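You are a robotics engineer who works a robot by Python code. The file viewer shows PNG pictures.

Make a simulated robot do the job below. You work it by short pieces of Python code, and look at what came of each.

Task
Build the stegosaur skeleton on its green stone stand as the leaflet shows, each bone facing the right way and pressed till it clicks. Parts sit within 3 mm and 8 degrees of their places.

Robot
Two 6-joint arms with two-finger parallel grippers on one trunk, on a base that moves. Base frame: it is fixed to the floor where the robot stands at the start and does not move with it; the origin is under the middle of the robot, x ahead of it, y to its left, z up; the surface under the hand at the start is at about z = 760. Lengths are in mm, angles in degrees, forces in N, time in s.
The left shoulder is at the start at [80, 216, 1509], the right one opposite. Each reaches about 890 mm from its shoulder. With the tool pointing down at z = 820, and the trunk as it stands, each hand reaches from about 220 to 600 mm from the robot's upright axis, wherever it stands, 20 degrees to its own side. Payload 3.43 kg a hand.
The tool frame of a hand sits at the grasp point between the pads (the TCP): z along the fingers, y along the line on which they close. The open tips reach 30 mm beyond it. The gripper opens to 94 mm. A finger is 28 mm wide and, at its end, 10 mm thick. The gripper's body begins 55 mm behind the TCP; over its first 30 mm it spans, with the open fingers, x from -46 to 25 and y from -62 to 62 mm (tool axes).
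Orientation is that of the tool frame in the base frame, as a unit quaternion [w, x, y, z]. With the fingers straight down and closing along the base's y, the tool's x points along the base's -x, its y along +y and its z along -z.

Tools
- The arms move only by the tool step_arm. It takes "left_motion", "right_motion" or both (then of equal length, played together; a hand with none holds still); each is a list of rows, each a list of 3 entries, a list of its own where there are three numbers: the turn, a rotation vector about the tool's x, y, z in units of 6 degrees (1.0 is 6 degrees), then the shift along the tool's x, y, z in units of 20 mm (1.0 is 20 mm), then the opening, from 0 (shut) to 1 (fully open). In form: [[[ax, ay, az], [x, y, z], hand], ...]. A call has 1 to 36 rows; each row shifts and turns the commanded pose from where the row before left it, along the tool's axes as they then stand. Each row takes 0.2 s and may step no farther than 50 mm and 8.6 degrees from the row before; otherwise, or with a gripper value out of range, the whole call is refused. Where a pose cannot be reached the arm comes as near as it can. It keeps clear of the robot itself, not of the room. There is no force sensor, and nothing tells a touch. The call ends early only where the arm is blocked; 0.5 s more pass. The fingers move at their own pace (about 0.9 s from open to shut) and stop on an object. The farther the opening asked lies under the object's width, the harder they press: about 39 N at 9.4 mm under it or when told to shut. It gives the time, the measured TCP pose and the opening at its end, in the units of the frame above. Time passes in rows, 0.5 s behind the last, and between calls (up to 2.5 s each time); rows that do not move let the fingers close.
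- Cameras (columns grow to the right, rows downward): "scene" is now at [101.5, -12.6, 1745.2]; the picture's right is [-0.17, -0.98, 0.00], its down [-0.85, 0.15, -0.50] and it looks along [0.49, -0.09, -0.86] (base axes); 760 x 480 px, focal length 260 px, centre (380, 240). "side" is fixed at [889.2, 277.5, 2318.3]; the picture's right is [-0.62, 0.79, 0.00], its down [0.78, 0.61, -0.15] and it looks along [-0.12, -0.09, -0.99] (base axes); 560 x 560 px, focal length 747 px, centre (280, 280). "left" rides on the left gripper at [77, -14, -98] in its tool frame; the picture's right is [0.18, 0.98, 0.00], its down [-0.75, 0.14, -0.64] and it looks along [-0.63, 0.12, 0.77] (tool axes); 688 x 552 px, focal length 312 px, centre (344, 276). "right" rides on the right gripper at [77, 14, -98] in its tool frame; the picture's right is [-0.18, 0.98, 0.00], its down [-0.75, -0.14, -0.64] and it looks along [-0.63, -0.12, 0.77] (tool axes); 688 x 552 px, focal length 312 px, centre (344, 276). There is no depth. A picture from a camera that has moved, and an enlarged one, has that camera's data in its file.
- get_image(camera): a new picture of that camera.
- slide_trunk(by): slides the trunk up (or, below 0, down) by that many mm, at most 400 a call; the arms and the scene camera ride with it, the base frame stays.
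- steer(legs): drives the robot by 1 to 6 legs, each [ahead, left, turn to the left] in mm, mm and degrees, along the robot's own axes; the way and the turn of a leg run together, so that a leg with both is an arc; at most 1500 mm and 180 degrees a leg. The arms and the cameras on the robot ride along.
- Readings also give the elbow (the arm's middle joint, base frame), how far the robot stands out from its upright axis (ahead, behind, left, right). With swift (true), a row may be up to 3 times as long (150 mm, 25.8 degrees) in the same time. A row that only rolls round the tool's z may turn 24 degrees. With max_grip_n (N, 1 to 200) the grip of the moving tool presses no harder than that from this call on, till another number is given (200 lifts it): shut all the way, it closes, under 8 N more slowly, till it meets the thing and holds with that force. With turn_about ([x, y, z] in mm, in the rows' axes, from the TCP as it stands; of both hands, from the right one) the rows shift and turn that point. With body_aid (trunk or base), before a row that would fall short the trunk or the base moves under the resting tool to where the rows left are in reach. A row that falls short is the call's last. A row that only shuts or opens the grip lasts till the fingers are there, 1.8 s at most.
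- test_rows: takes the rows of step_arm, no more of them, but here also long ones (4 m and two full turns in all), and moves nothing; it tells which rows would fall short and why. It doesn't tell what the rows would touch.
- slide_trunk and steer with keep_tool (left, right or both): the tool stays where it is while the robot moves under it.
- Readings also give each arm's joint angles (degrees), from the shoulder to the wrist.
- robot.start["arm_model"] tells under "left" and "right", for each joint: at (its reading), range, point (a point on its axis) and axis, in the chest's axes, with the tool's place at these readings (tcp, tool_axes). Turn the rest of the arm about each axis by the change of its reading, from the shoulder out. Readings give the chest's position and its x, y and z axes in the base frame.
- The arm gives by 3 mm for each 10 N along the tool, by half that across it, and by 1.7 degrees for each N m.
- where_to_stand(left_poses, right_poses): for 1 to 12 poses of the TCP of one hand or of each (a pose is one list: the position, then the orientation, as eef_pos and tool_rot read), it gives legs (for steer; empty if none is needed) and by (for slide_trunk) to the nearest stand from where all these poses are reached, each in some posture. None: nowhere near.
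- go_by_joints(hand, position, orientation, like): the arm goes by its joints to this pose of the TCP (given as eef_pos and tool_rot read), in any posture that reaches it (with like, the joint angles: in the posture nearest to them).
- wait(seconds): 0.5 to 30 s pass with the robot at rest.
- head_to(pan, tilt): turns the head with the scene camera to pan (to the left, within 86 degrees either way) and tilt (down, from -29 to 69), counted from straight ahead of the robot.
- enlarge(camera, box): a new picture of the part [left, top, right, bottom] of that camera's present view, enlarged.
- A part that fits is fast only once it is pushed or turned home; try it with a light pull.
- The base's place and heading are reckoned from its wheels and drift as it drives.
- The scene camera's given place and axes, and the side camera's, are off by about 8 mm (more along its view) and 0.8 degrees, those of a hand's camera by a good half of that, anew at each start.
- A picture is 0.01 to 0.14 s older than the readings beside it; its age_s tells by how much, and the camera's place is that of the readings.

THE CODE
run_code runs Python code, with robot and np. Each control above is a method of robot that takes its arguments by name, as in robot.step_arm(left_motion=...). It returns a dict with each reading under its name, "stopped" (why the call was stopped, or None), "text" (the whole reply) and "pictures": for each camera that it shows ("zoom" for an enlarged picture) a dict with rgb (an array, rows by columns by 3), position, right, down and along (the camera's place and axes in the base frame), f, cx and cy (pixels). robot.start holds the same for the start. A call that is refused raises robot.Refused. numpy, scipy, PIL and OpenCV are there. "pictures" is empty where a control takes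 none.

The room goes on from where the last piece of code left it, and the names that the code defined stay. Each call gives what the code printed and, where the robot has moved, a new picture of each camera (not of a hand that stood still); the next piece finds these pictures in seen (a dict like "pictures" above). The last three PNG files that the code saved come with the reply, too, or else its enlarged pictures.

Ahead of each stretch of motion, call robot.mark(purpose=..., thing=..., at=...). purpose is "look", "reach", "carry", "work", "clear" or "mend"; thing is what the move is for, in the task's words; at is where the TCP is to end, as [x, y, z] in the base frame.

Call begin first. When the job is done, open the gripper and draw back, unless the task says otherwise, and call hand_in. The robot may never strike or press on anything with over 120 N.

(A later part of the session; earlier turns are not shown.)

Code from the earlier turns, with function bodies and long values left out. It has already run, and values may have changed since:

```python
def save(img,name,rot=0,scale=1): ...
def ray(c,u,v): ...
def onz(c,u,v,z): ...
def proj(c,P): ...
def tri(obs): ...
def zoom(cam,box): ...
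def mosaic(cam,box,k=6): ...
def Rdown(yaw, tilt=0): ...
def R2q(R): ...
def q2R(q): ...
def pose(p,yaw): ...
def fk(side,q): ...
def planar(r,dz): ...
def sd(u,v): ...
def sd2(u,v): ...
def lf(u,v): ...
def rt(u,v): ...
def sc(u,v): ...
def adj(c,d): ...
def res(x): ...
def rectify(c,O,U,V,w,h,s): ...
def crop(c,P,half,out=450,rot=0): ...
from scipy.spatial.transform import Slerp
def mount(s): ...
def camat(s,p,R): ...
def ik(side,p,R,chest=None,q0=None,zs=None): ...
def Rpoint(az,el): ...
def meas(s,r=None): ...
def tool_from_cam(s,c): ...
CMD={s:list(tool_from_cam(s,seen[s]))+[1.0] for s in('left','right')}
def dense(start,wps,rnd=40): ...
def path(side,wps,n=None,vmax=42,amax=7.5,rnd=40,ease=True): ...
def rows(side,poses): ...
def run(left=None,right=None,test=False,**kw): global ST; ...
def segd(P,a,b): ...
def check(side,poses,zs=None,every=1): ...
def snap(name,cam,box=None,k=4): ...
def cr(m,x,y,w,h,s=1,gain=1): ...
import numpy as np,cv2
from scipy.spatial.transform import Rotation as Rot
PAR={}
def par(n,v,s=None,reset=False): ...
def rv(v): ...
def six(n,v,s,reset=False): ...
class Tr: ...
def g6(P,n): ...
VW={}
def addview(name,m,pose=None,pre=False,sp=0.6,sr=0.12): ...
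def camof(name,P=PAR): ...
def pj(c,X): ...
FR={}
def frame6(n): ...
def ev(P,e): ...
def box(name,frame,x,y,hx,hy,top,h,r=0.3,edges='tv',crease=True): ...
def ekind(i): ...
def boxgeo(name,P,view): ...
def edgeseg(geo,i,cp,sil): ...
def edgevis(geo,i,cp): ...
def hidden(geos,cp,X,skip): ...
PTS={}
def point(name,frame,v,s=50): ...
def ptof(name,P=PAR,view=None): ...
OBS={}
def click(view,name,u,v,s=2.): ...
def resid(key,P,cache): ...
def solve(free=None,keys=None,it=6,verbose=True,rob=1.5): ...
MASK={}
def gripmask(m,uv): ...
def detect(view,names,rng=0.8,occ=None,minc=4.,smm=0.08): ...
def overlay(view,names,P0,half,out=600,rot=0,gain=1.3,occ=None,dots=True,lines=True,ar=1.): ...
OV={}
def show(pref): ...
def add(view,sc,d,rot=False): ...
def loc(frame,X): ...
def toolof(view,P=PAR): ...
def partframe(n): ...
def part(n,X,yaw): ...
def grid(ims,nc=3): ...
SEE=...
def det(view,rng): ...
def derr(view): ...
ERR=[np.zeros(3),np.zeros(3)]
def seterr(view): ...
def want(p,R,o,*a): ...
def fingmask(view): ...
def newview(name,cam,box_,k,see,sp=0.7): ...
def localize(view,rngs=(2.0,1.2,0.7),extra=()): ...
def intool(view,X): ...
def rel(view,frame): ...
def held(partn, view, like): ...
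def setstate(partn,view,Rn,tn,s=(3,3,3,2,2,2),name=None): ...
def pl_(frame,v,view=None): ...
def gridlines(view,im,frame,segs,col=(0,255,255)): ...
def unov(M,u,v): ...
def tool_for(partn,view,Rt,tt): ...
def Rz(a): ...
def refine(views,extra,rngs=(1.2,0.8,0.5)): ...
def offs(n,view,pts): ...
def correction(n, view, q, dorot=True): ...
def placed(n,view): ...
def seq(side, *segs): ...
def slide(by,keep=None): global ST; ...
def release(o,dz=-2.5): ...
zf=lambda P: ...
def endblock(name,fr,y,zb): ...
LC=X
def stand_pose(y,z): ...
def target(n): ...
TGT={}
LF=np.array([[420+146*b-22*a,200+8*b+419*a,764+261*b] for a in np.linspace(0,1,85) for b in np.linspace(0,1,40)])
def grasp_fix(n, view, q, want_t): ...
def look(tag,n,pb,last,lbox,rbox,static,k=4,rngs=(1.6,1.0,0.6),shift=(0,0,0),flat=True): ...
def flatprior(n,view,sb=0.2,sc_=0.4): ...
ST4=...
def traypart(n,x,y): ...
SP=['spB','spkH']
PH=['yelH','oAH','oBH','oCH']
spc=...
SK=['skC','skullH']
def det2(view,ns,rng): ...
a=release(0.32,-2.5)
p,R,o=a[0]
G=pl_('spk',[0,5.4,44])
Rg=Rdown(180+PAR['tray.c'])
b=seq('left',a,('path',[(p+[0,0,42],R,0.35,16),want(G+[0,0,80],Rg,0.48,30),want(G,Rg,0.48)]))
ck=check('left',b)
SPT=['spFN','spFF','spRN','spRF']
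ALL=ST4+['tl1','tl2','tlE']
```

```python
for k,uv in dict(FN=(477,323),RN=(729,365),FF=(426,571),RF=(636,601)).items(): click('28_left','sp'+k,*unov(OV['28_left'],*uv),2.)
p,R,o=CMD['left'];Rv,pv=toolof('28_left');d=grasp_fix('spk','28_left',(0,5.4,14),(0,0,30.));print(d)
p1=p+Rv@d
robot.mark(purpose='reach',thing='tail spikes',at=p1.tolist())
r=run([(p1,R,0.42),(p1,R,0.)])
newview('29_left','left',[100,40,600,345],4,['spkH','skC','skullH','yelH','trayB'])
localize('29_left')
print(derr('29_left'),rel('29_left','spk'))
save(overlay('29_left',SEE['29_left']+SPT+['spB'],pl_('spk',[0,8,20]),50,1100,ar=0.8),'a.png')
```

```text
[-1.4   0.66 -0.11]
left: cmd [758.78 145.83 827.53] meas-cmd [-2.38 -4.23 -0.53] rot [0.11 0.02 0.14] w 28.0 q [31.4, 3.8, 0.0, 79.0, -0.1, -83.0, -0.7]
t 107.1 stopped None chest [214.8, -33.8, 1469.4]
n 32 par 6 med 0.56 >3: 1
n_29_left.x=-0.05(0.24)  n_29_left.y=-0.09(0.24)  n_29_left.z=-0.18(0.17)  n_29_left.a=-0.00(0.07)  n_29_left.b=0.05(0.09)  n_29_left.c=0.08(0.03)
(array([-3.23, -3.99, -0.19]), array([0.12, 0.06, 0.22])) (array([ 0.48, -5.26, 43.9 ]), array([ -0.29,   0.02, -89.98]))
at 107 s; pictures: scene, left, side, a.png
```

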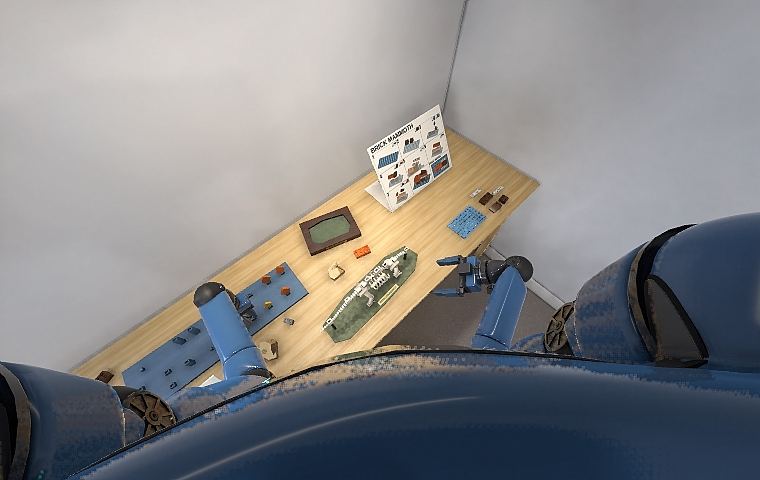

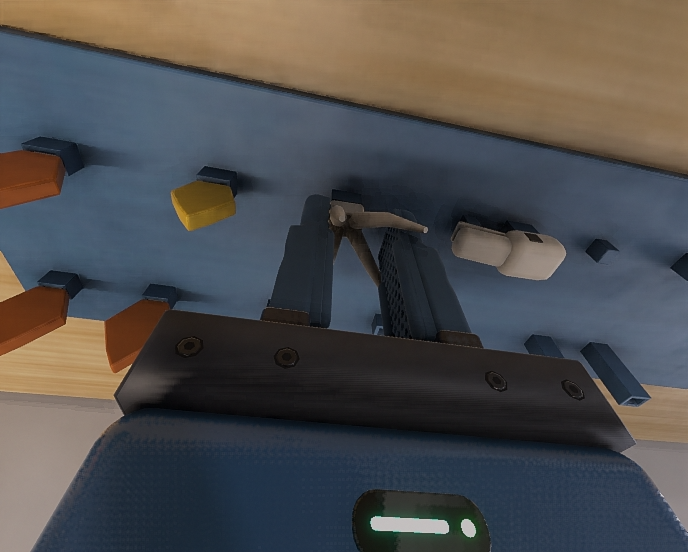

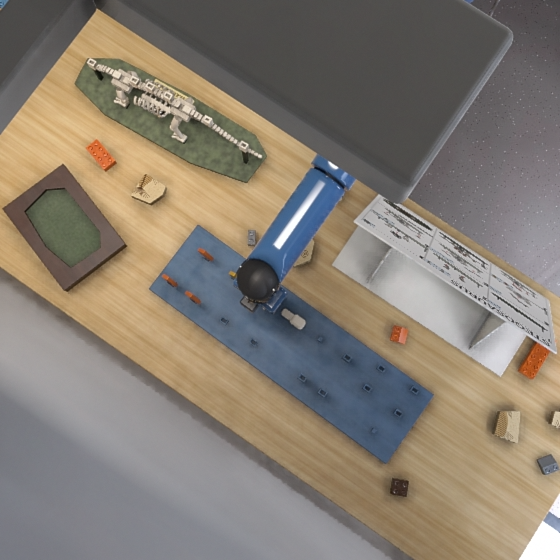

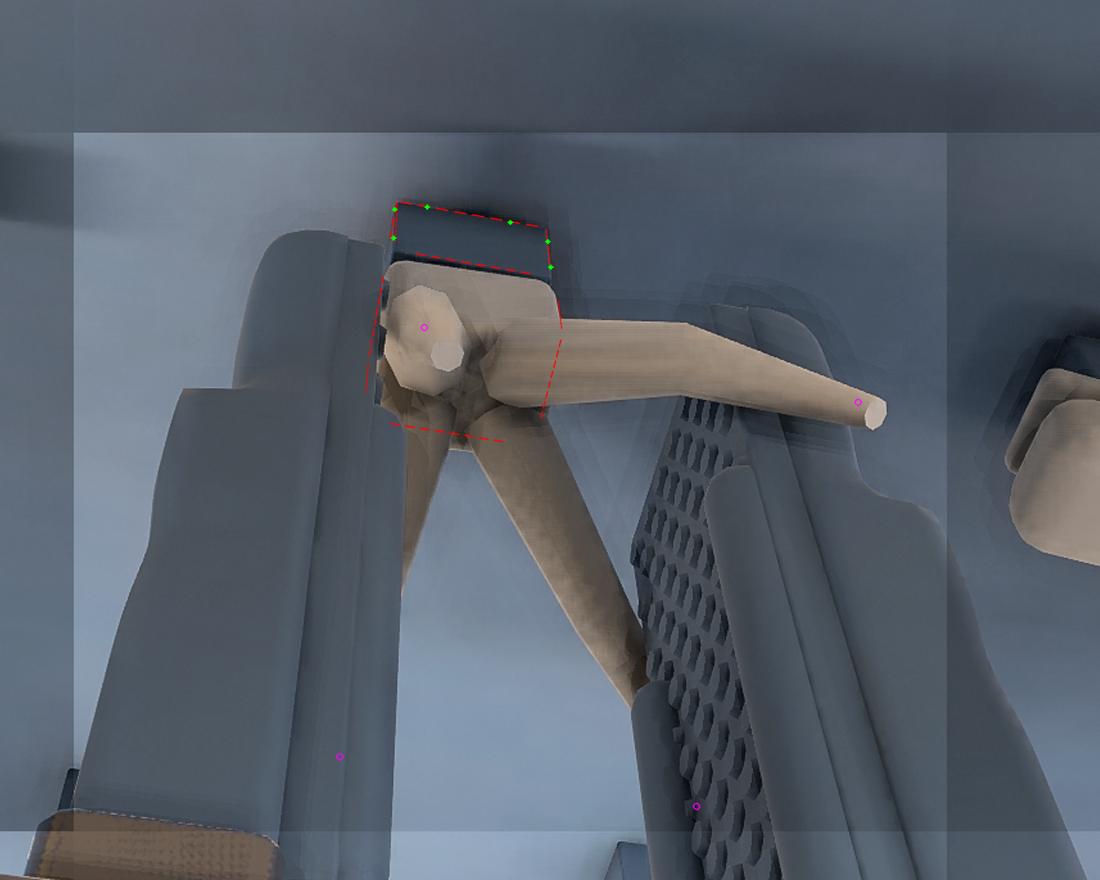

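```python
setstate('spk','29_left',*FR['spk'](PAR,None),s=(0.7,0.7,0.7,4,4,3))
for k,uv in dict(FN=(448,355),RN=(875,413)).items(): click('29_left','sp'+k,*unov(OV['29_left'],*uv),1.5)
SEE['29_left']+=['spB']
solve(free=lambda n:n.startswith('spk@29'),keys=[k for k in OBS if k[0]=='29_left'])
refine(['29_left'],['spk@29'],(1.0,0.6));show('spk@');print(rel('29_left','spk'))
save(overlay('29_left',SEE['29_left']+SPT,pl_('spk',[0,8,20]),40,800,ar=0.8),'a.png')
TGT.update(spk='tl2',skull='nkS',yel='tl1',oA='bk1',oB='bk2',oC='bk3')
Rt,tt=target('spk');pT,RT=tool_for('spk','29_left',Rt,tt);print(pT,RT)
p,R,o=CMD['left']
ERR[:]=(np.array([-2.5,-4.0,0.3]),np.array([0.0,0.0,0.15]))
b=seq('left',[(p+[0,0,z],R,0.) for z in(1,5,12)],('path',[(p+[0,0,100],R,0,55),want(pT+[0,0,45],RT,0,25),want(pT+[0,0,13],RT,0)]))
ck=check('left',b[2:]);print(len(b));print(ck)
run(b,test=True);
```

```text
n 36 par 6 med 0.47 >3: 1
n 40 par 12 med 0.38 >3: 1
spk@t.x=755.22(0.03)  spk@t.y=136.65(0.04)  spk@t.z=783.43(0.05)  spk@t.a=-0.07(0.15)  spk@t.b=-0.02(0.10)  spk@t.c=2.97(0.13)  spk@29_left.x=755.75(0.22)  spk@29_left.y=136.62(0.13)  spk@29_left.z=783.48(0.45)  spk@29_left.a=-2.97(0.23)  spk@29_left.b=1.09(0.20)  spk@29_left.c=3.49(0.31)
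(array([-0.05, -5.32, 43.85]), array([ -1.71,   3.15, -89.43]))
[546.48 -70.04 923.55] [[-0.99 -0.14  0.01]
 [-0.14  0.99  0.06]
 [-0.02  0.05 -1.  ]]
15
[[ 758.78  145.83  839.53   31.85    3.86   80.87  -84.84   -1.27    0.     34.31]
 [ 758.78  145.83  853.27   31.85    3.43   83.88  -87.42   -1.27    0.     36.35]
 [ 758.78  145.83  880.77   31.85    2.9    89.47  -92.48   -1.28    0.     40.66]
 [ 750.19  137.15  916.94   30.59    1.36   97.74  -99.21   -0.01    0.     51.43]
 [ 725.68  112.4   933.71   26.36   -2.4   104.9  -102.54    4.78    0.     69.48]
 [ 698.32   84.77  939.26   20.87   -6.3   109.92 -103.65   10.9     0.     88.93]
 [ 670.94   57.12  944.58   14.52   -9.7   114.13 -104.57   17.77    0.    105.17]
 [ 643.56   29.47  949.89    7.25  -12.46  117.55 -105.48   25.56    0.    116.57]
 [ 616.18    1.82  955.21   -0.89  -14.43  120.18 -106.51   34.22    0.    134.55]
 [ 588.8   -25.83  960.52   -9.69  -15.47  121.98 -107.78   43.55    0.    145.78]
 [ 561.39  -53.51  965.45  -18.9   -15.41  122.81 -109.4    53.55    0.    153.23]
 [ 548.98  -66.04  950.    -22.86  -15.63  120.18 -106.73   57.69    0.    154.12]
 [ 548.98  -66.04  936.25  -22.87  -15.89  117.91 -104.2    57.81    0.    152.24]]
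every row is in reach
at 107 s; pictures: scene, side, a.png
```

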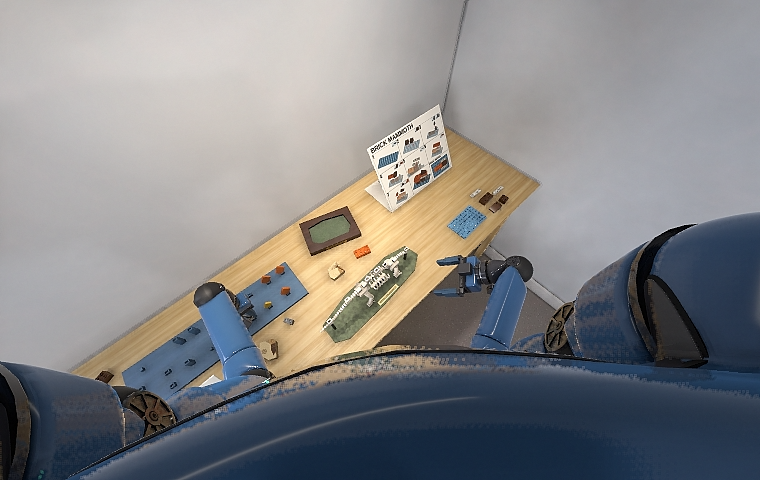

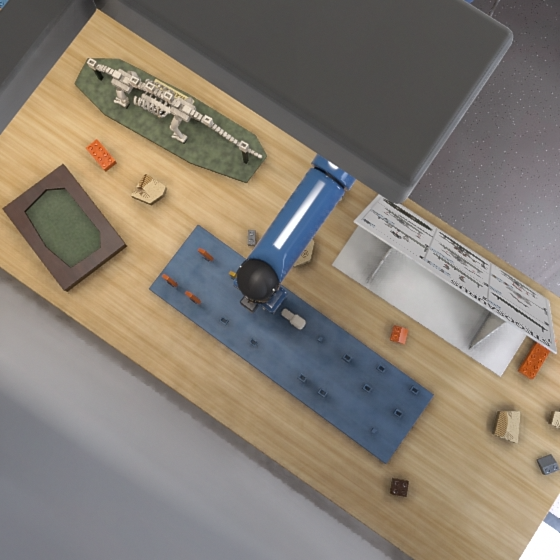

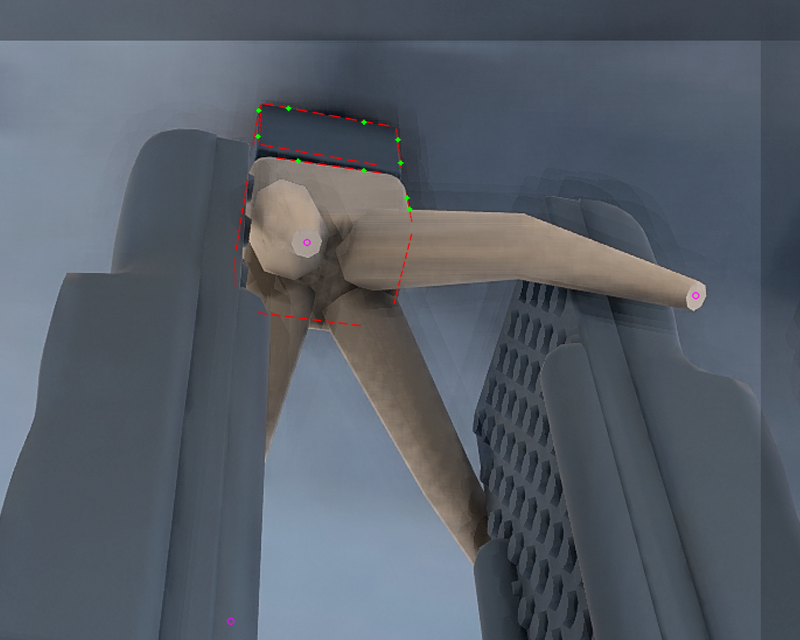

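```python
pr0,Rr0,_=CMD['right']
def show_aim(pc,Rc,dz):
    c=camat('right',pc+[0,0,dz],Rc);o={}
    for k,bn in TGT.items():
        uv=proj(c,np.array([ptof(bn),ptof(bn)+[0,0,20]]));o[k]=(uv[0].round().tolist(),[int(MASK['right'][int(v),int(u)]) for u,v in uv])
    return o
for yaw in(10,14,18):
    Rn=Rz(yaw)@Rr0;w=pr0-205*Rr0[:,2];pn=w+205*Rn[:,2]+np.array([10,-10,0])
    q,e,_=ik('right',pn,Rn);print(yaw,pn,q,e)
    for dz in(-78,0,42): print('   ',dz,show_aim(pn,Rn,dz))
```

```text
10 [ 407.7  -423.99  945.52] [  39.61   -6.48    0.     96.59   49.43 -112.44 -107.97] 1.934324787103274e-12
    -78 {'spk': ([445.0, 257.0], [0, 0]), 'skull': ([160.0, 276.0], [0, 1]), 'yel': ([411.0, 287.0], [0, 0]), 'oA': ([362.0, 308.0], [0, 0]), 'oB': ([332.0, 313.0], [0, 0]), 'oC': ([296.0, 303.0], [0, 0])}
    0 {'spk': ([438.0, 206.0], [0, 0]), 'skull': ([144.0, 179.0], [0, 0]), 'yel': ([403.0, 230.0], [0, 0]), 'oA': ([352.0, 243.0], [0, 0]), 'oB': ([322.0, 244.0], [0, 0]), 'oC': ([284.0, 227.0], [0, 0])}
    42 {'spk': ([434.0, 178.0], [0, 0]), 'skull': ([134.0, 126.0], [0, 0]), 'yel': ([399.0, 199.0], [0, 0]), 'oA': ([347.0, 208.0], [0, 0]), 'oB': ([316.0, 206.0], [0, 0]), 'oC': ([278.0, 186.0], [0, 0])}
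14 [ 398.57 -417.12  945.52] [  39.66   -6.75    0.     96.9    48.26 -115.   -110.86] 0.9931379641233634
    -78 {'spk': ([420.0, 261.0], [0, 0]), 'skull': ([128.0, 280.0], [0, 0]), 'yel': ([387.0, 290.0], [0, 0]), 'oA': ([338.0, 311.0], [0, 0]), 'oB': ([309.0, 317.0], [0, 0]), 'oC': ([272.0, 307.0], [0, 0])}
    0 {'spk': ([413.0, 211.0], [0, 0]), 'skull': ([110.0, 179.0], [0, 0]), 'yel': ([379.0, 234.0], [0, 0]), 'oA': ([328.0, 247.0], [0, 0]), 'oB': ([298.0, 247.0], [0, 0]), 'oC': ([260.0, 231.0], [0, 0])}
    42 {'spk': ([409.0, 183.0], [0, 0]), 'skull': ([100.0, 124.0], [0, 0]), 'yel': ([375.0, 204.0], [0, 0]), 'oA': ([323.0, 211.0], [0, 0]), 'oB': ([292.0, 209.0], [0, 0]), 'oC': ([253.0, 189.0], [0, 0])}
18 [ 388.99 -410.89  945.52] [  40.01   -8.53    0.     99.03   46.8  -115.   -113.91] 7.555507291017542
    -78 {'spk': ([395.0, 264.0], [0, 0]), 'skull': ([92.0, 285.0], [0, 0]), 'yel': ([364.0, 293.0], [0, 0]), 'oA': ([315.0, 315.0], [0, 0]), 'oB': ([285.0, 321.0], [0, 0]), 'oC': ([246.0, 311.0], [0, 0])}
    0 {'spk': ([389.0, 215.0], [0, 0]), 'skull': ([73.0, 179.0], [0, 0]), 'yel': ([356.0, 238.0], [0, 0]), 'oA': ([305.0, 250.0], [0, 0]), 'oB': ([273.0, 251.0], [0, 0]), 'oC': ([234.0, 234.0], [0, 1])}
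    42 {'spk': ([385.0, 188.0], [0, 0]), 'skull': ([62.0, 121.0], [0, 0]), 'yel': ([351.0, 208.0], [0, 0]), 'oA': ([299.0, 215.0], [0, 0]), 'oB': ([267.0, 212.0], [0, 0]), 'oC': ([227.0, 192.0], [0, 0])}
at 107 s; pictures: none, as the robot has not moved
```

```python
Rn=Rz(11.5)@Rr0;w=pr0-205*Rr0[:,2];pn=w+205*Rn[:,2]+np.array([10,-10,0])
br=path('right',[(pn,Rn,1.)],n=len(b))
robot.mark(purpose='carry',thing='tail spikes',at=(pT+[0,0,13]).tolist())
r=run(b,br)
look('30','spk',['spB','spkP'],'29_left',[100,20,600,345],[200,70,470,270],ALL,flat=False)
offs('spk','30_left',[(0,0,-7),(0,0,43)])
save(overlay('30_left',SEE['30_left']+SPT,pl_('spk',[0,0,10],'30_left'),60,1000,ar=0.7),'a.png')
save(overlay('30_right',SEE['30_right']+SPT,pl_('spk',[0,0,10],'30_left'),45,900,180,ar=1),'b.png')
```

```text
left: cmd [548.98 -66.04 936.25] meas-cmd [-2.78 -2.66 -0.05] rot [-0.31 -0.01  0.03] w 27.8 q [-23.4, -16.1, 0.0, 118.3, -2.3, -104.1, 58.4]
right: cmd [ 404.33 -421.34  945.52] meas-cmd [-1.13 -2.06 -1.52] rot [ 0.08  0.08 -0.06] w 93.8 q [39.7, -6.4, 0.0, 96.7, 49.0, -113.8, -109.0]
t 110.6 stopped None chest [215.4, -35.0, 1467.9]
n 56 par 6 med 0.7 >3: 1
n_30_left.x=-1.82(0.12)  n_30_left.y=1.08(0.09)  n_30_left.z=0.19(0.09)  n_30_left.a=-0.06(0.02)  n_30_left.b=-0.01(0.03)  n_30_left.c=0.05(0.03)
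n 202 par 6 med 0.67 >3: 12
n_30_right.x=-0.95(0.12)  n_30_right.y=-0.21(0.07)  n_30_right.z=-1.72(0.15)  n_30_right.a=-0.05(0.01)  n_30_right.b=-0.01(0.02)  n_30_right.c=0.07(0.02)
n 274 par 18 med 0.58 >3: 5
tool-cmd (array([-3.28, -2.11, -1.15]), array([-0.39, -0.05, -0.09])) 
in tool (array([ 0.28, -5.59, 43.03]), array([ -1.65,   4.02, -90.42])) was (array([-0.05, -5.32, 43.85]), array([ -1.71,   3.15, -89.43]))
rot [-0.89  0.63 -1.24]
(0, 0, -7) [-0.94  1.27 12.37]
(0, 0, 43) [-0.39  2.04 12.36]
at 111 s; pictures: scene, right, left, side, a.png, b.png
```

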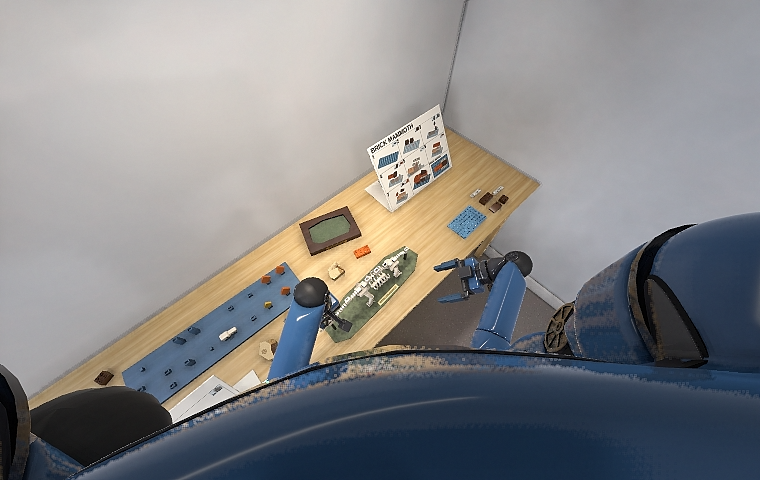

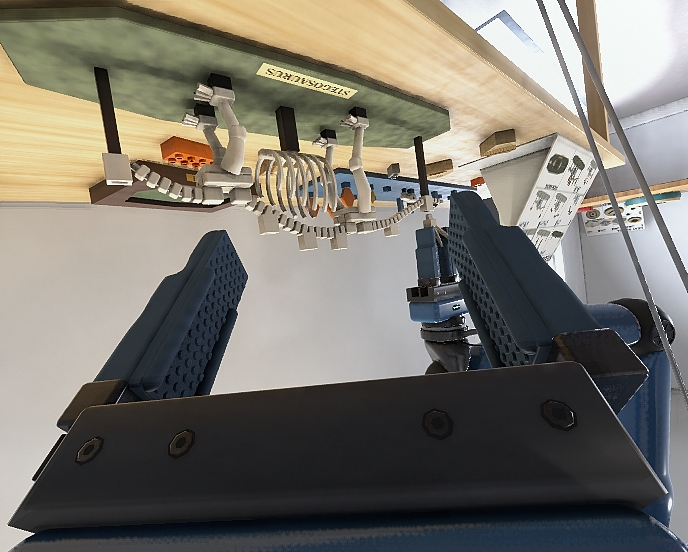

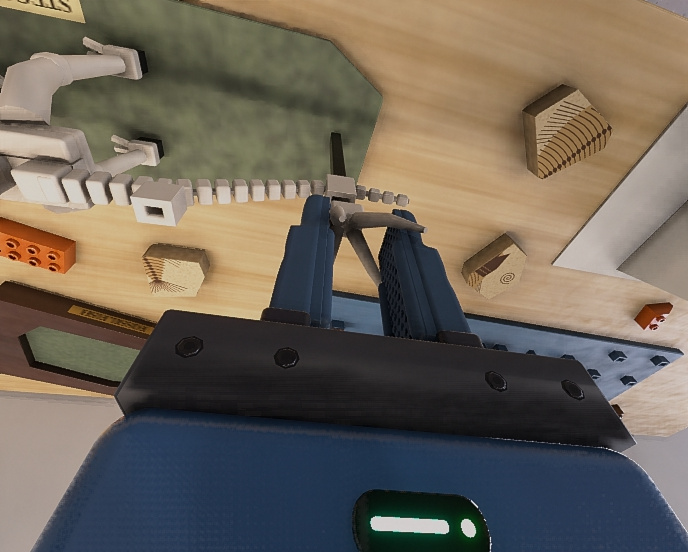

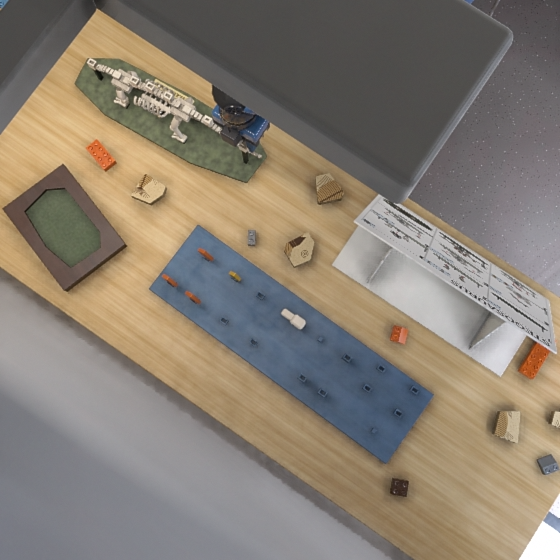

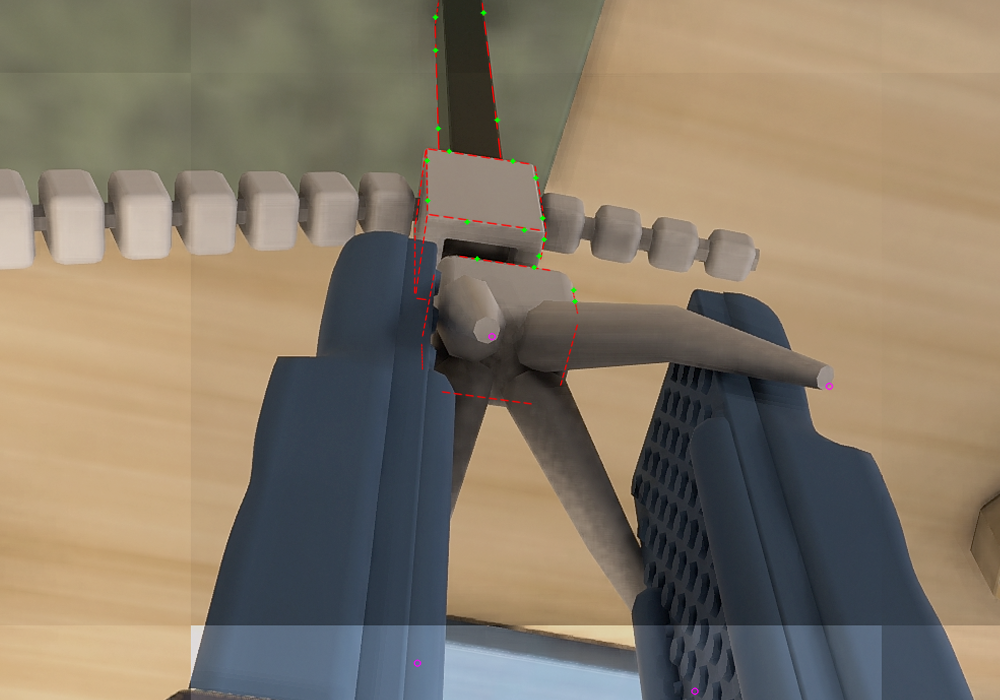

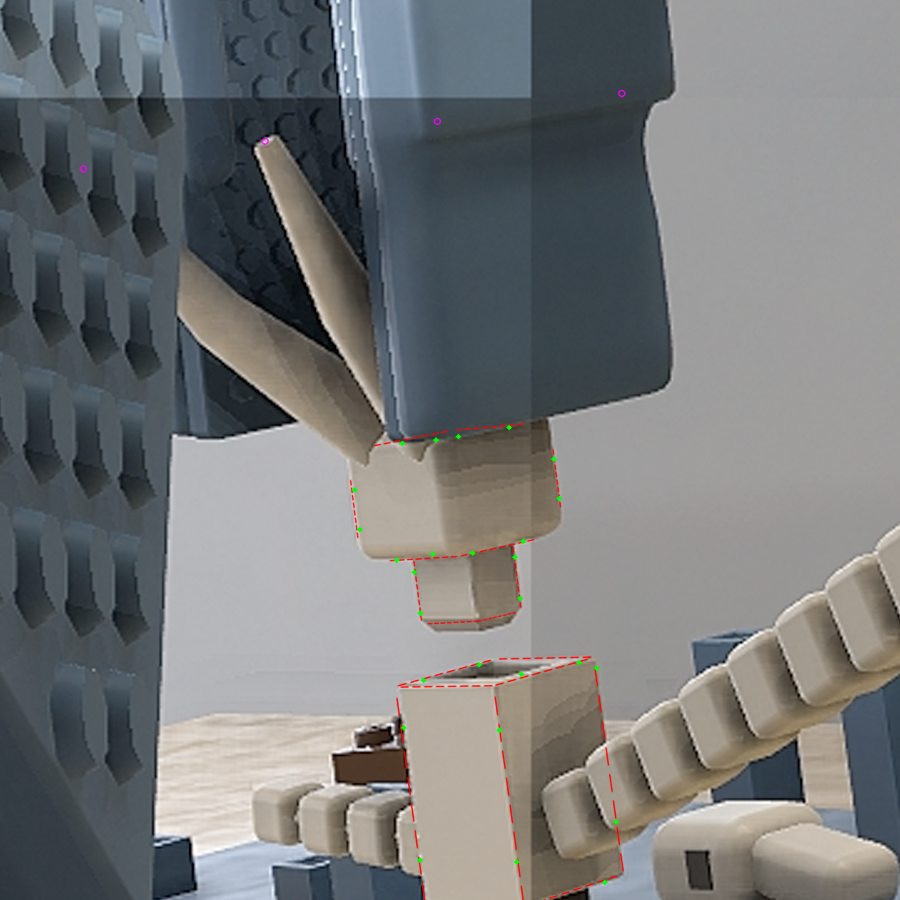

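```python
for k,uv in dict(FN=(486,330),RN=(825,377)).items(): click('30_left','sp'+k,*unov(OV['30_left'],*uv),1.5)
click('30_right','spFN',*unov(OV['30_right'],266,142),1.)
VS=['28_left','29_left','30_left','30_right','28_right','28_scene','28_side','26_right','0_right','2_left','14_left']
for rng in(0.8,0.5):
    for v in('30_left','30_right'): det(v,rng)
    solve(free=lambda n:n.startswith(('spk@30','spk@29','tail@s','sp.','n_30','n_28','n_29','pg.')),keys=[k for k in OBS if k[0] in VS or k[1][:2]=='sp'],it=3)
show(['sp.','pg.','tail@s','spk@30'])
offs('spk','30_left',[(0,0,-7),(0,0,43)]);print(rel('30_left','spk'),derr('30_left'))
ph,Rh=correction('spk','30_left',(0,0,-7));print(ph,CMD['left'][0])
save(np.hstack([overlay('30_left',SEE['30_left']+SPT,pl_('spk',[0,5,10],'30_left'),35,700),overlay('30_right',SEE['30_right']+SPT,pl_('spk',[0,0,10],'30_left'),40,700,180)]),'b.png')
```

```text
n 1634 par 67 med 0.48 >3: 79
n 1624 par 67 med 0.46 >3: 62
pg.hx=2.79(0.21)  pg.hy=4.74(0.23)  pg.h=7.00(1.50)  tail@s.x=559.69(0.06)  tail@s.y=-154.08(0.05)  tail@s.z=911.49(0.04)  tail@s.a=-0.02(0.03)  tail@s.b=-0.42(0.12)  tail@s.c=8.56(0.05)  sp.hx=7.25(0.09)  sp.hy=8.62(0.06)  sp.top=11.15(0.10)  sp.r=2.73(0.24)  sp.fx=21.01(0.10)  sp.fy=-7.08(0.10)  sp.fz=42.93(0.14)  sp.rx=21.02(0.10)  sp.ry=24.95(0.09)  sp.rz=43.05(0.18)  spk@30_left.x=546.64(0.09)  spk@30_left.y=-71.59(0.13)  spk@30_left.z=891.88(0.08)  spk@30_left.a=-0.38(0.26)  spk@30_left.b=-0.01(0.20)  spk@30_left.c=7.92(0.36)
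rot [-0.4   0.   -0.43]
(0, 0, -7) [-0.87  1.44 12.44]
(0, 0, 43) [-0.86  1.79 12.44]
(array([ 0.24, -5.54, 43.12]), array([ -1.78,   3.12, -89.65])) (array([-3.2 , -2.16, -1.04]), array([-0.38,  0.  , -0.06]))
[550.07 -67.69 923.84] [548.98 -66.04 936.25]
at 111 s; pictures: b.png
```

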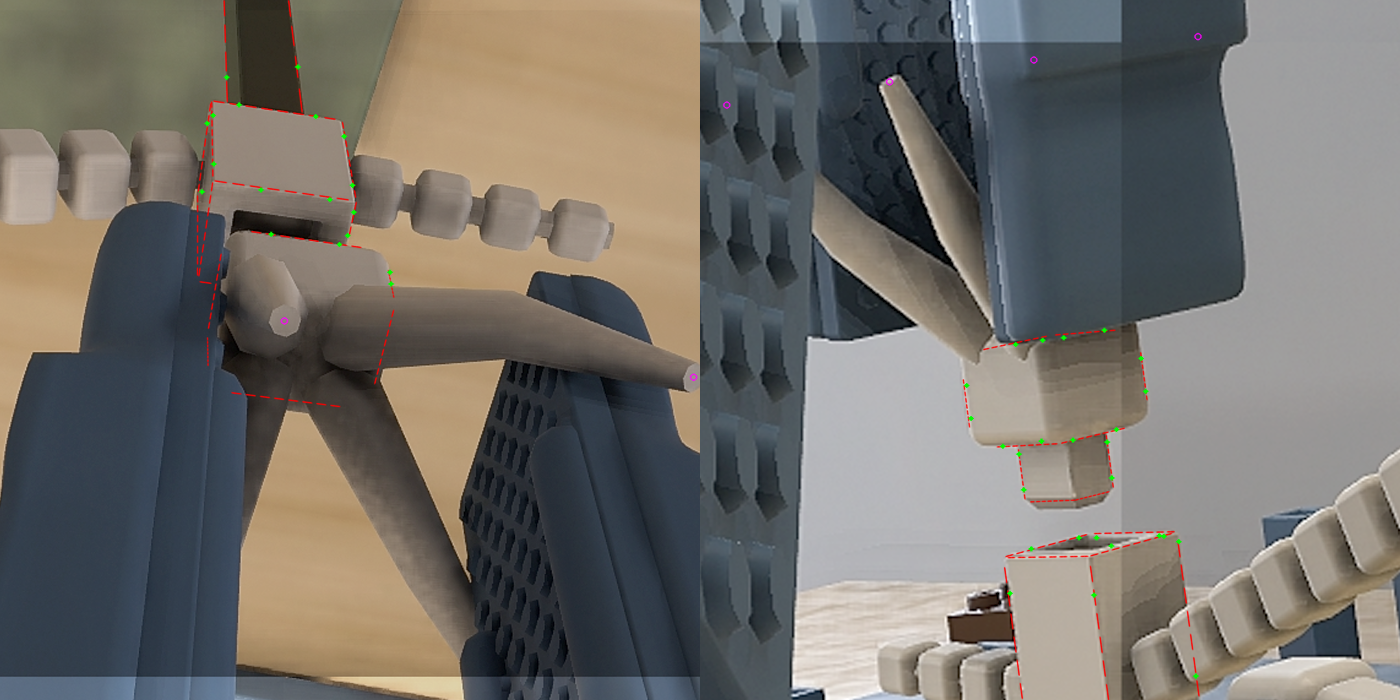

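```python
ps=[(ph+[0,0,z],Rh,0.) for z in(10.5,7.5,4.5,1.5,-1.5,-4.5,-7,-7.5,-7.5,-3.5,0,2.0)]
robot.mark(purpose='work',thing='tail spikes (press home, light pull)',at=ph.tolist())
r=run(ps)
look('31','spk',['spB'],'30_left',[100,20,600,345],[200,70,470,270],ALL,flat=False)
offs('spk','31_left',[(0,0,-7),(0,0,43)])
save(np.hstack([overlay('31_left',SEE['31_left']+SPT,pl_('spk',[0,5,10],'31_left'),35,700),overlay('31_right',SPT,pl_('spk',[0,0,5],'31_left'),40,700,180)]),'b.png')
```

```text
left: cmd [550.07 -67.69 925.84] meas-cmd [-2.77 -2.31 -1.24] rot [-0.02  0.08  0.07] w 27.8 q [-23.8, -15.5, 0.0, 115.8, -2.6, -102.9, 59.3]
t 113.3 stopped None chest [215.0, -34.9, 1468.1]
n 54 par 6 med 0.52 >3: 1
n_31_left.x=0.04(0.11)  n_31_left.y=0.98(0.08)  n_31_left.z=-0.39(0.08)  n_31_left.a=-0.24(0.02)  n_31_left.b=0.04(0.03)  n_31_left.c=-0.03(0.03)
n 208 par 6 med 0.66 >3: 14
n_31_right.x=-0.69(0.12)  n_31_right.y=0.36(0.07)  n_31_right.z=-0.53(0.14)  n_31_right.a=-0.04(0.01)  n_31_right.b=0.07(0.02)  n_31_right.c=-0.01(0.02)
n 264 par 18 med 0.59 >3: 3
tool-cmd (array([-3.05, -2.38, -2.72]), array([-0.2 ,  0.04, -0.  ])) 
in tool (array([-0.31, -5.06, 43.83]), array([ -2.77,   6.89, -91.58])) was (array([ 0.24, -5.54, 43.12]), array([ -1.78,   3.12, -89.65]))
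rot [-2.8   1.84 -1.92]
(0, 0, -7) [ 0.44  0.07 -0.35]
(0, 0, 43) [ 2.09  2.48 -0.44]
at 113 s; pictures: scene, left, side, b.png
```

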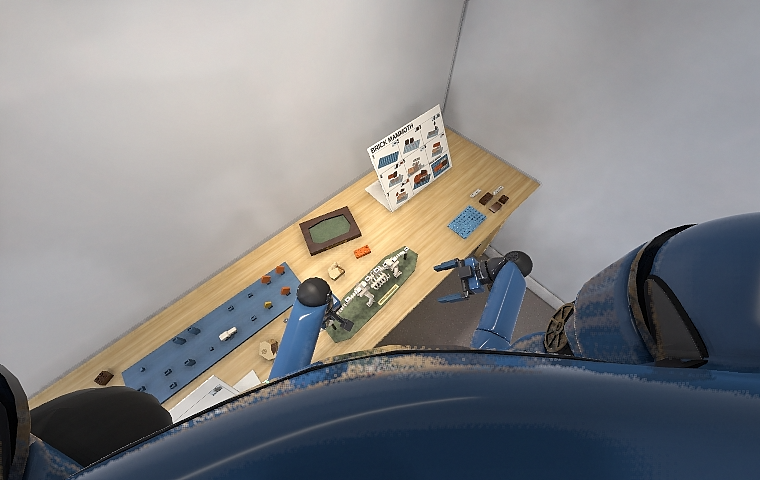

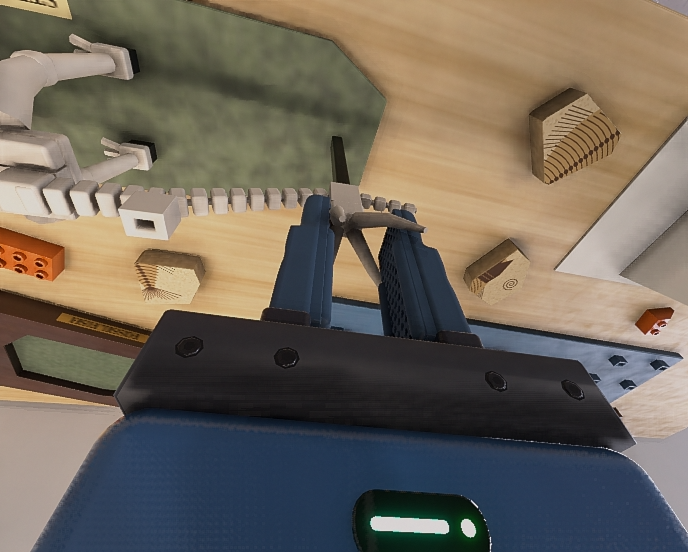

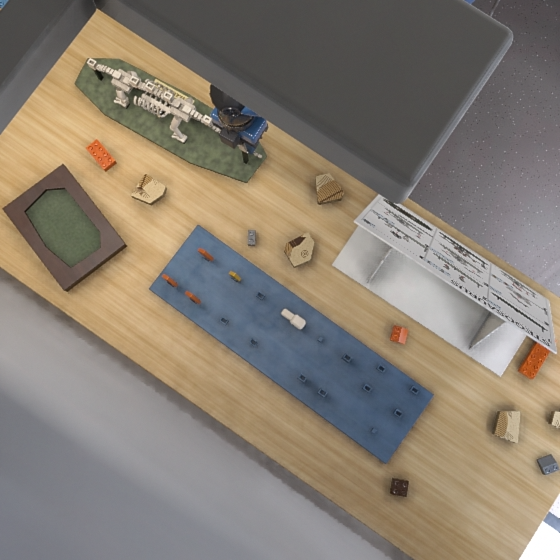

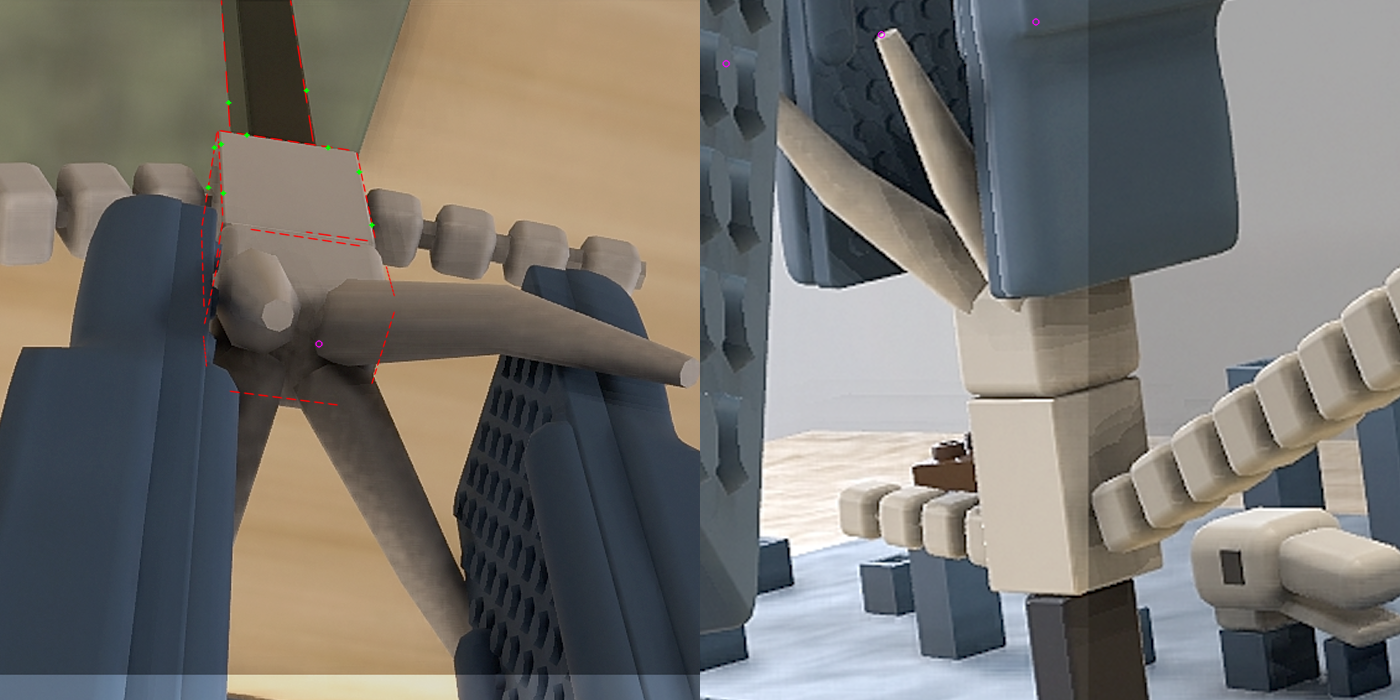

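```python
for k,uv in dict(FN=(278,315),RN=(688,373)).items(): click('31_left','sp'+k,*unov(OV['31_left'],*uv),1.5)
click('31_right','spFN',*unov(OV['31_right'],885-700,35),1.)
solve(free=lambda n:n.startswith('spk@31'),keys=[k for k in OBS if k[0] in('31_left','31_right')],rob=30)
refine(['31_left','31_right'],['spk@31'],(0.6,0.5));offs('spk','31_left',[(0,0,-7),(0,0,43)]);print(rel('31_left','spk'))
placed('spk','31_left')
a=release(0.5,-1.7)
robot.mark(purpose='clear',thing='tail spikes',at=(a[0][0]+[0,0,42]).tolist())
r=run(a);r=slide(42)
p,R,o=CMD['left']
ERR[:]=(np.array([-3.4,-2.5,-1.0]),np.array([-0.1,0.0,0.1]))
G=pl_('skull',[0,-1,36]);Rg=Rdown(90+PAR['tray.c'])
b=path('left',[(p+[18,18,12],R,0.48,15),want(G+[0,-8,105],Rg,0.43,60),want(G,Rg,0.43)])
ck=check('left',b);print(len(b));print(ck[::2]);print(ck[-1])
q,e,pts=ik('left',b[-1][0],b[-1][1]);print('forearm axis',segd(LF,pts[4],pts[5]),'elbow link',segd(LF,pts[3],pts[4]))
```

```text
n 270 par 6 med 0.62 >3: 3
n 274 par 18 med 0.57 >3: 2
rot [-0.81  0.76 -0.82]
(0, 0, -7) [-0.56 -1.2   0.07]
(0, 0, 43) [ 0.11 -0.5   0.06]
(array([ 0.82, -6.55, 43.3 ]), array([ -2.01,   4.48, -90.52]))
left: cmd [550.07 -67.69 924.14] meas-cmd [-1.37 -4.51  0.36] rot [-0.02  0.08  0.07] w 46.7 q [-23.8, -15.3, 0.0, 115.6, -2.6, -102.9, 59.2]
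t 114.0 stopped None chest [214.3, -34.4, 1468.7]
left meas-cmd [-2.67 -4.71 -0.04] [0.09 0.09 0.07]
right meas-cmd [ 0.77 -1.36 -0.92] [0.15 0.06 0.13]
t 115.2 None [214.5, -35.0, 1507.3] [-840.0, 0.0]
19
[[ 559.12  -58.64  972.17  -19.99  -15.65  117.36 -104.09   55.3     0.    167.09]
 [ 583.25  -26.82  973.82  -10.97  -16.51  118.35 -103.45   38.43    0.    158.64]
 [ 611.37   15.54  965.83    0.94  -16.8   117.16 -100.84   12.22    0.    120.22]
 [ 639.49   57.9   957.84   12.53  -15.28  114.52  -98.87  -13.65    0.     88.91]
 [ 667.61  100.26  949.85   22.9   -12.13  110.44  -97.5   -38.32    0.     68.8 ]
 [ 695.74  142.63  941.86   31.62   -7.67  104.92  -96.4   -61.36    0.     64.97]
 [ 722.47  182.9   934.2    38.39   -2.48   98.29  -95.25  -82.48    0.     67.96]
 [ 735.18  202.29  927.45   41.24    0.44   93.87  -94.26  -99.73    0.     59.43]
 [ 753.81  234.88  862.7    45.32    6.46   74.97  -81.41 -104.73    0.     30.29]
 [ 753.81  238.11  820.35   45.77    9.32   63.23  -72.52 -105.17    0.     18.8 ]]
[ 753.81  238.11  820.35   45.77    9.32   63.23  -72.52 -105.17    0.     18.8 ]
forearm axis 63.94129982346987 elbow link 73.79712766955329
at 115 s; pictures: scene, right, left, side
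```

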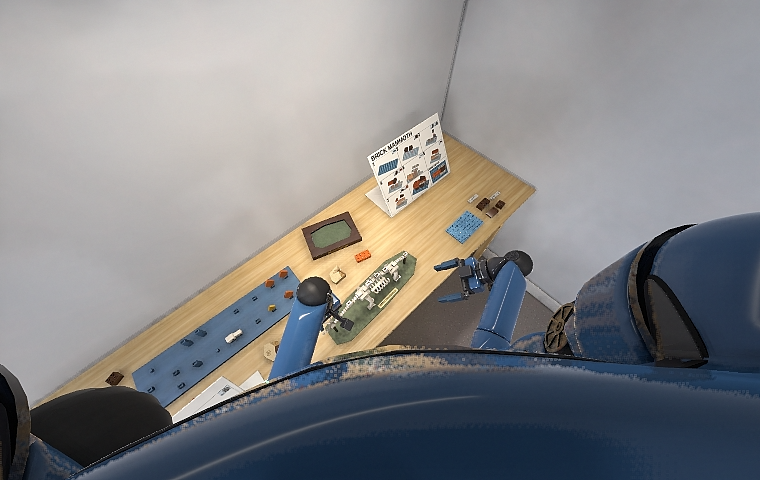

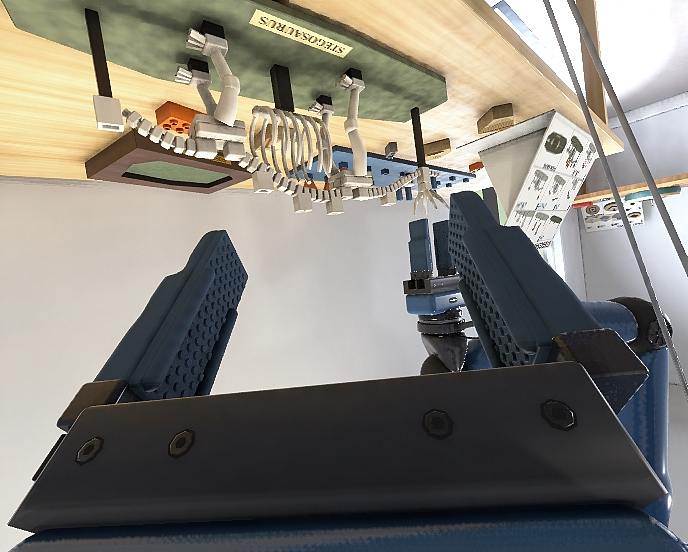

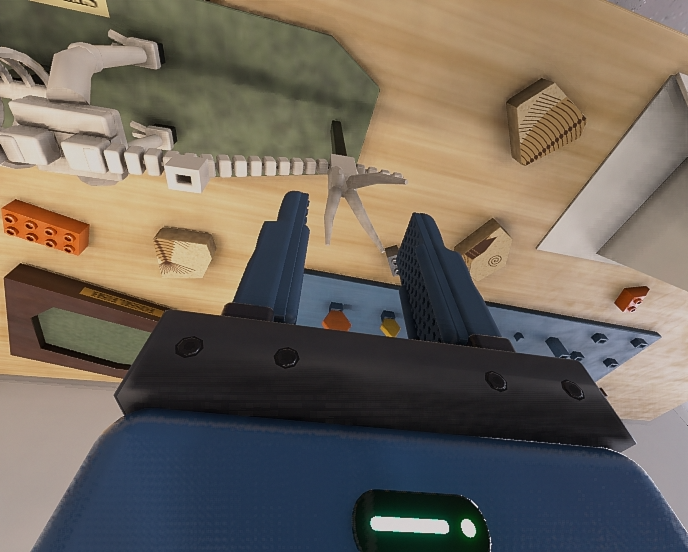

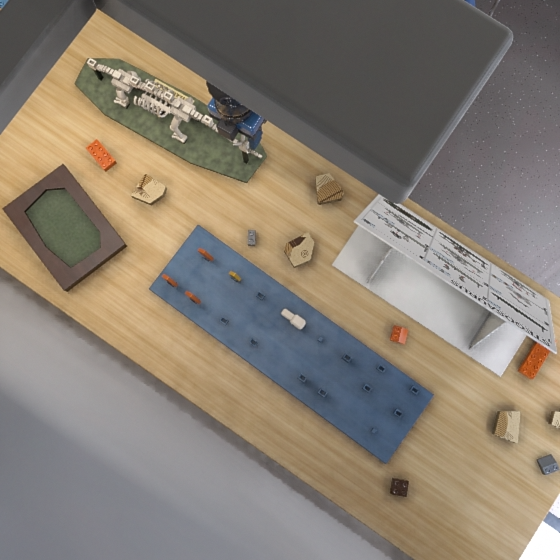

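```python
Rm=Slerp([0,1],Rot.from_matrix([R,Rg]))(0.62).as_matrix()
b=path('left',[(p+[22,14,12],R,0.48,15),want([700,70,955],Rm,0.45,80),want(G+[0,-8,100],Rg,0.43,55),want(G,Rg,0.43)])
ck=check('left',b);print(len(b),ck[:,-1].min(),min(np.linalg.norm(x[0]+x[1]@np.array([85,-14,-100.])-LC) for x in b))
robot.mark(purpose='reach',thing='skull',at=G.tolist())
r=run(b)
newview('32_left','left',[150,0,620,345],4,['skC','skullH','nkEH','bkRH','bkFH','spkH','yelH','trayB'])
localize('32_left')
print(derr('32_left'),rel('32_left','skull'))
save(overlay('32_left',SEE['32_left'],pl_('skull',[20,0,10]),85,1100,ar=0.7),'a.png')
```

```text
18 18.797127669553333 99.72913574628211
left: cmd [753.81 238.11 820.35] meas-cmd [-2.41 -3.31 -0.55] rot [ 0.06  0.17 -0.14] w 40.9 q [45.3, 8.7, 0.0, 64.1, -0.3, -72.9, -104.8]
t 119.2 stopped None chest [214.5, -34.6, 1507.3]
n 18 par 6 med 0.44 >3: 0
n_32_left.x=-0.35(0.22)  n_32_left.y=0.25(0.27)  n_32_left.z=0.19(0.19)  n_32_left.a=-0.03(0.09)  n_32_left.b=0.11(0.09)  n_32_left.c=-0.06(0.06)
(array([-3.05, -3.3 , -0.48]), array([-0.01,  0.33, -0.14])) (array([ 1.66, -0.27, 36.53]), array([-0.25, -0.08,  0.43]))
at 119 s; pictures: scene, left, side, a.png
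```

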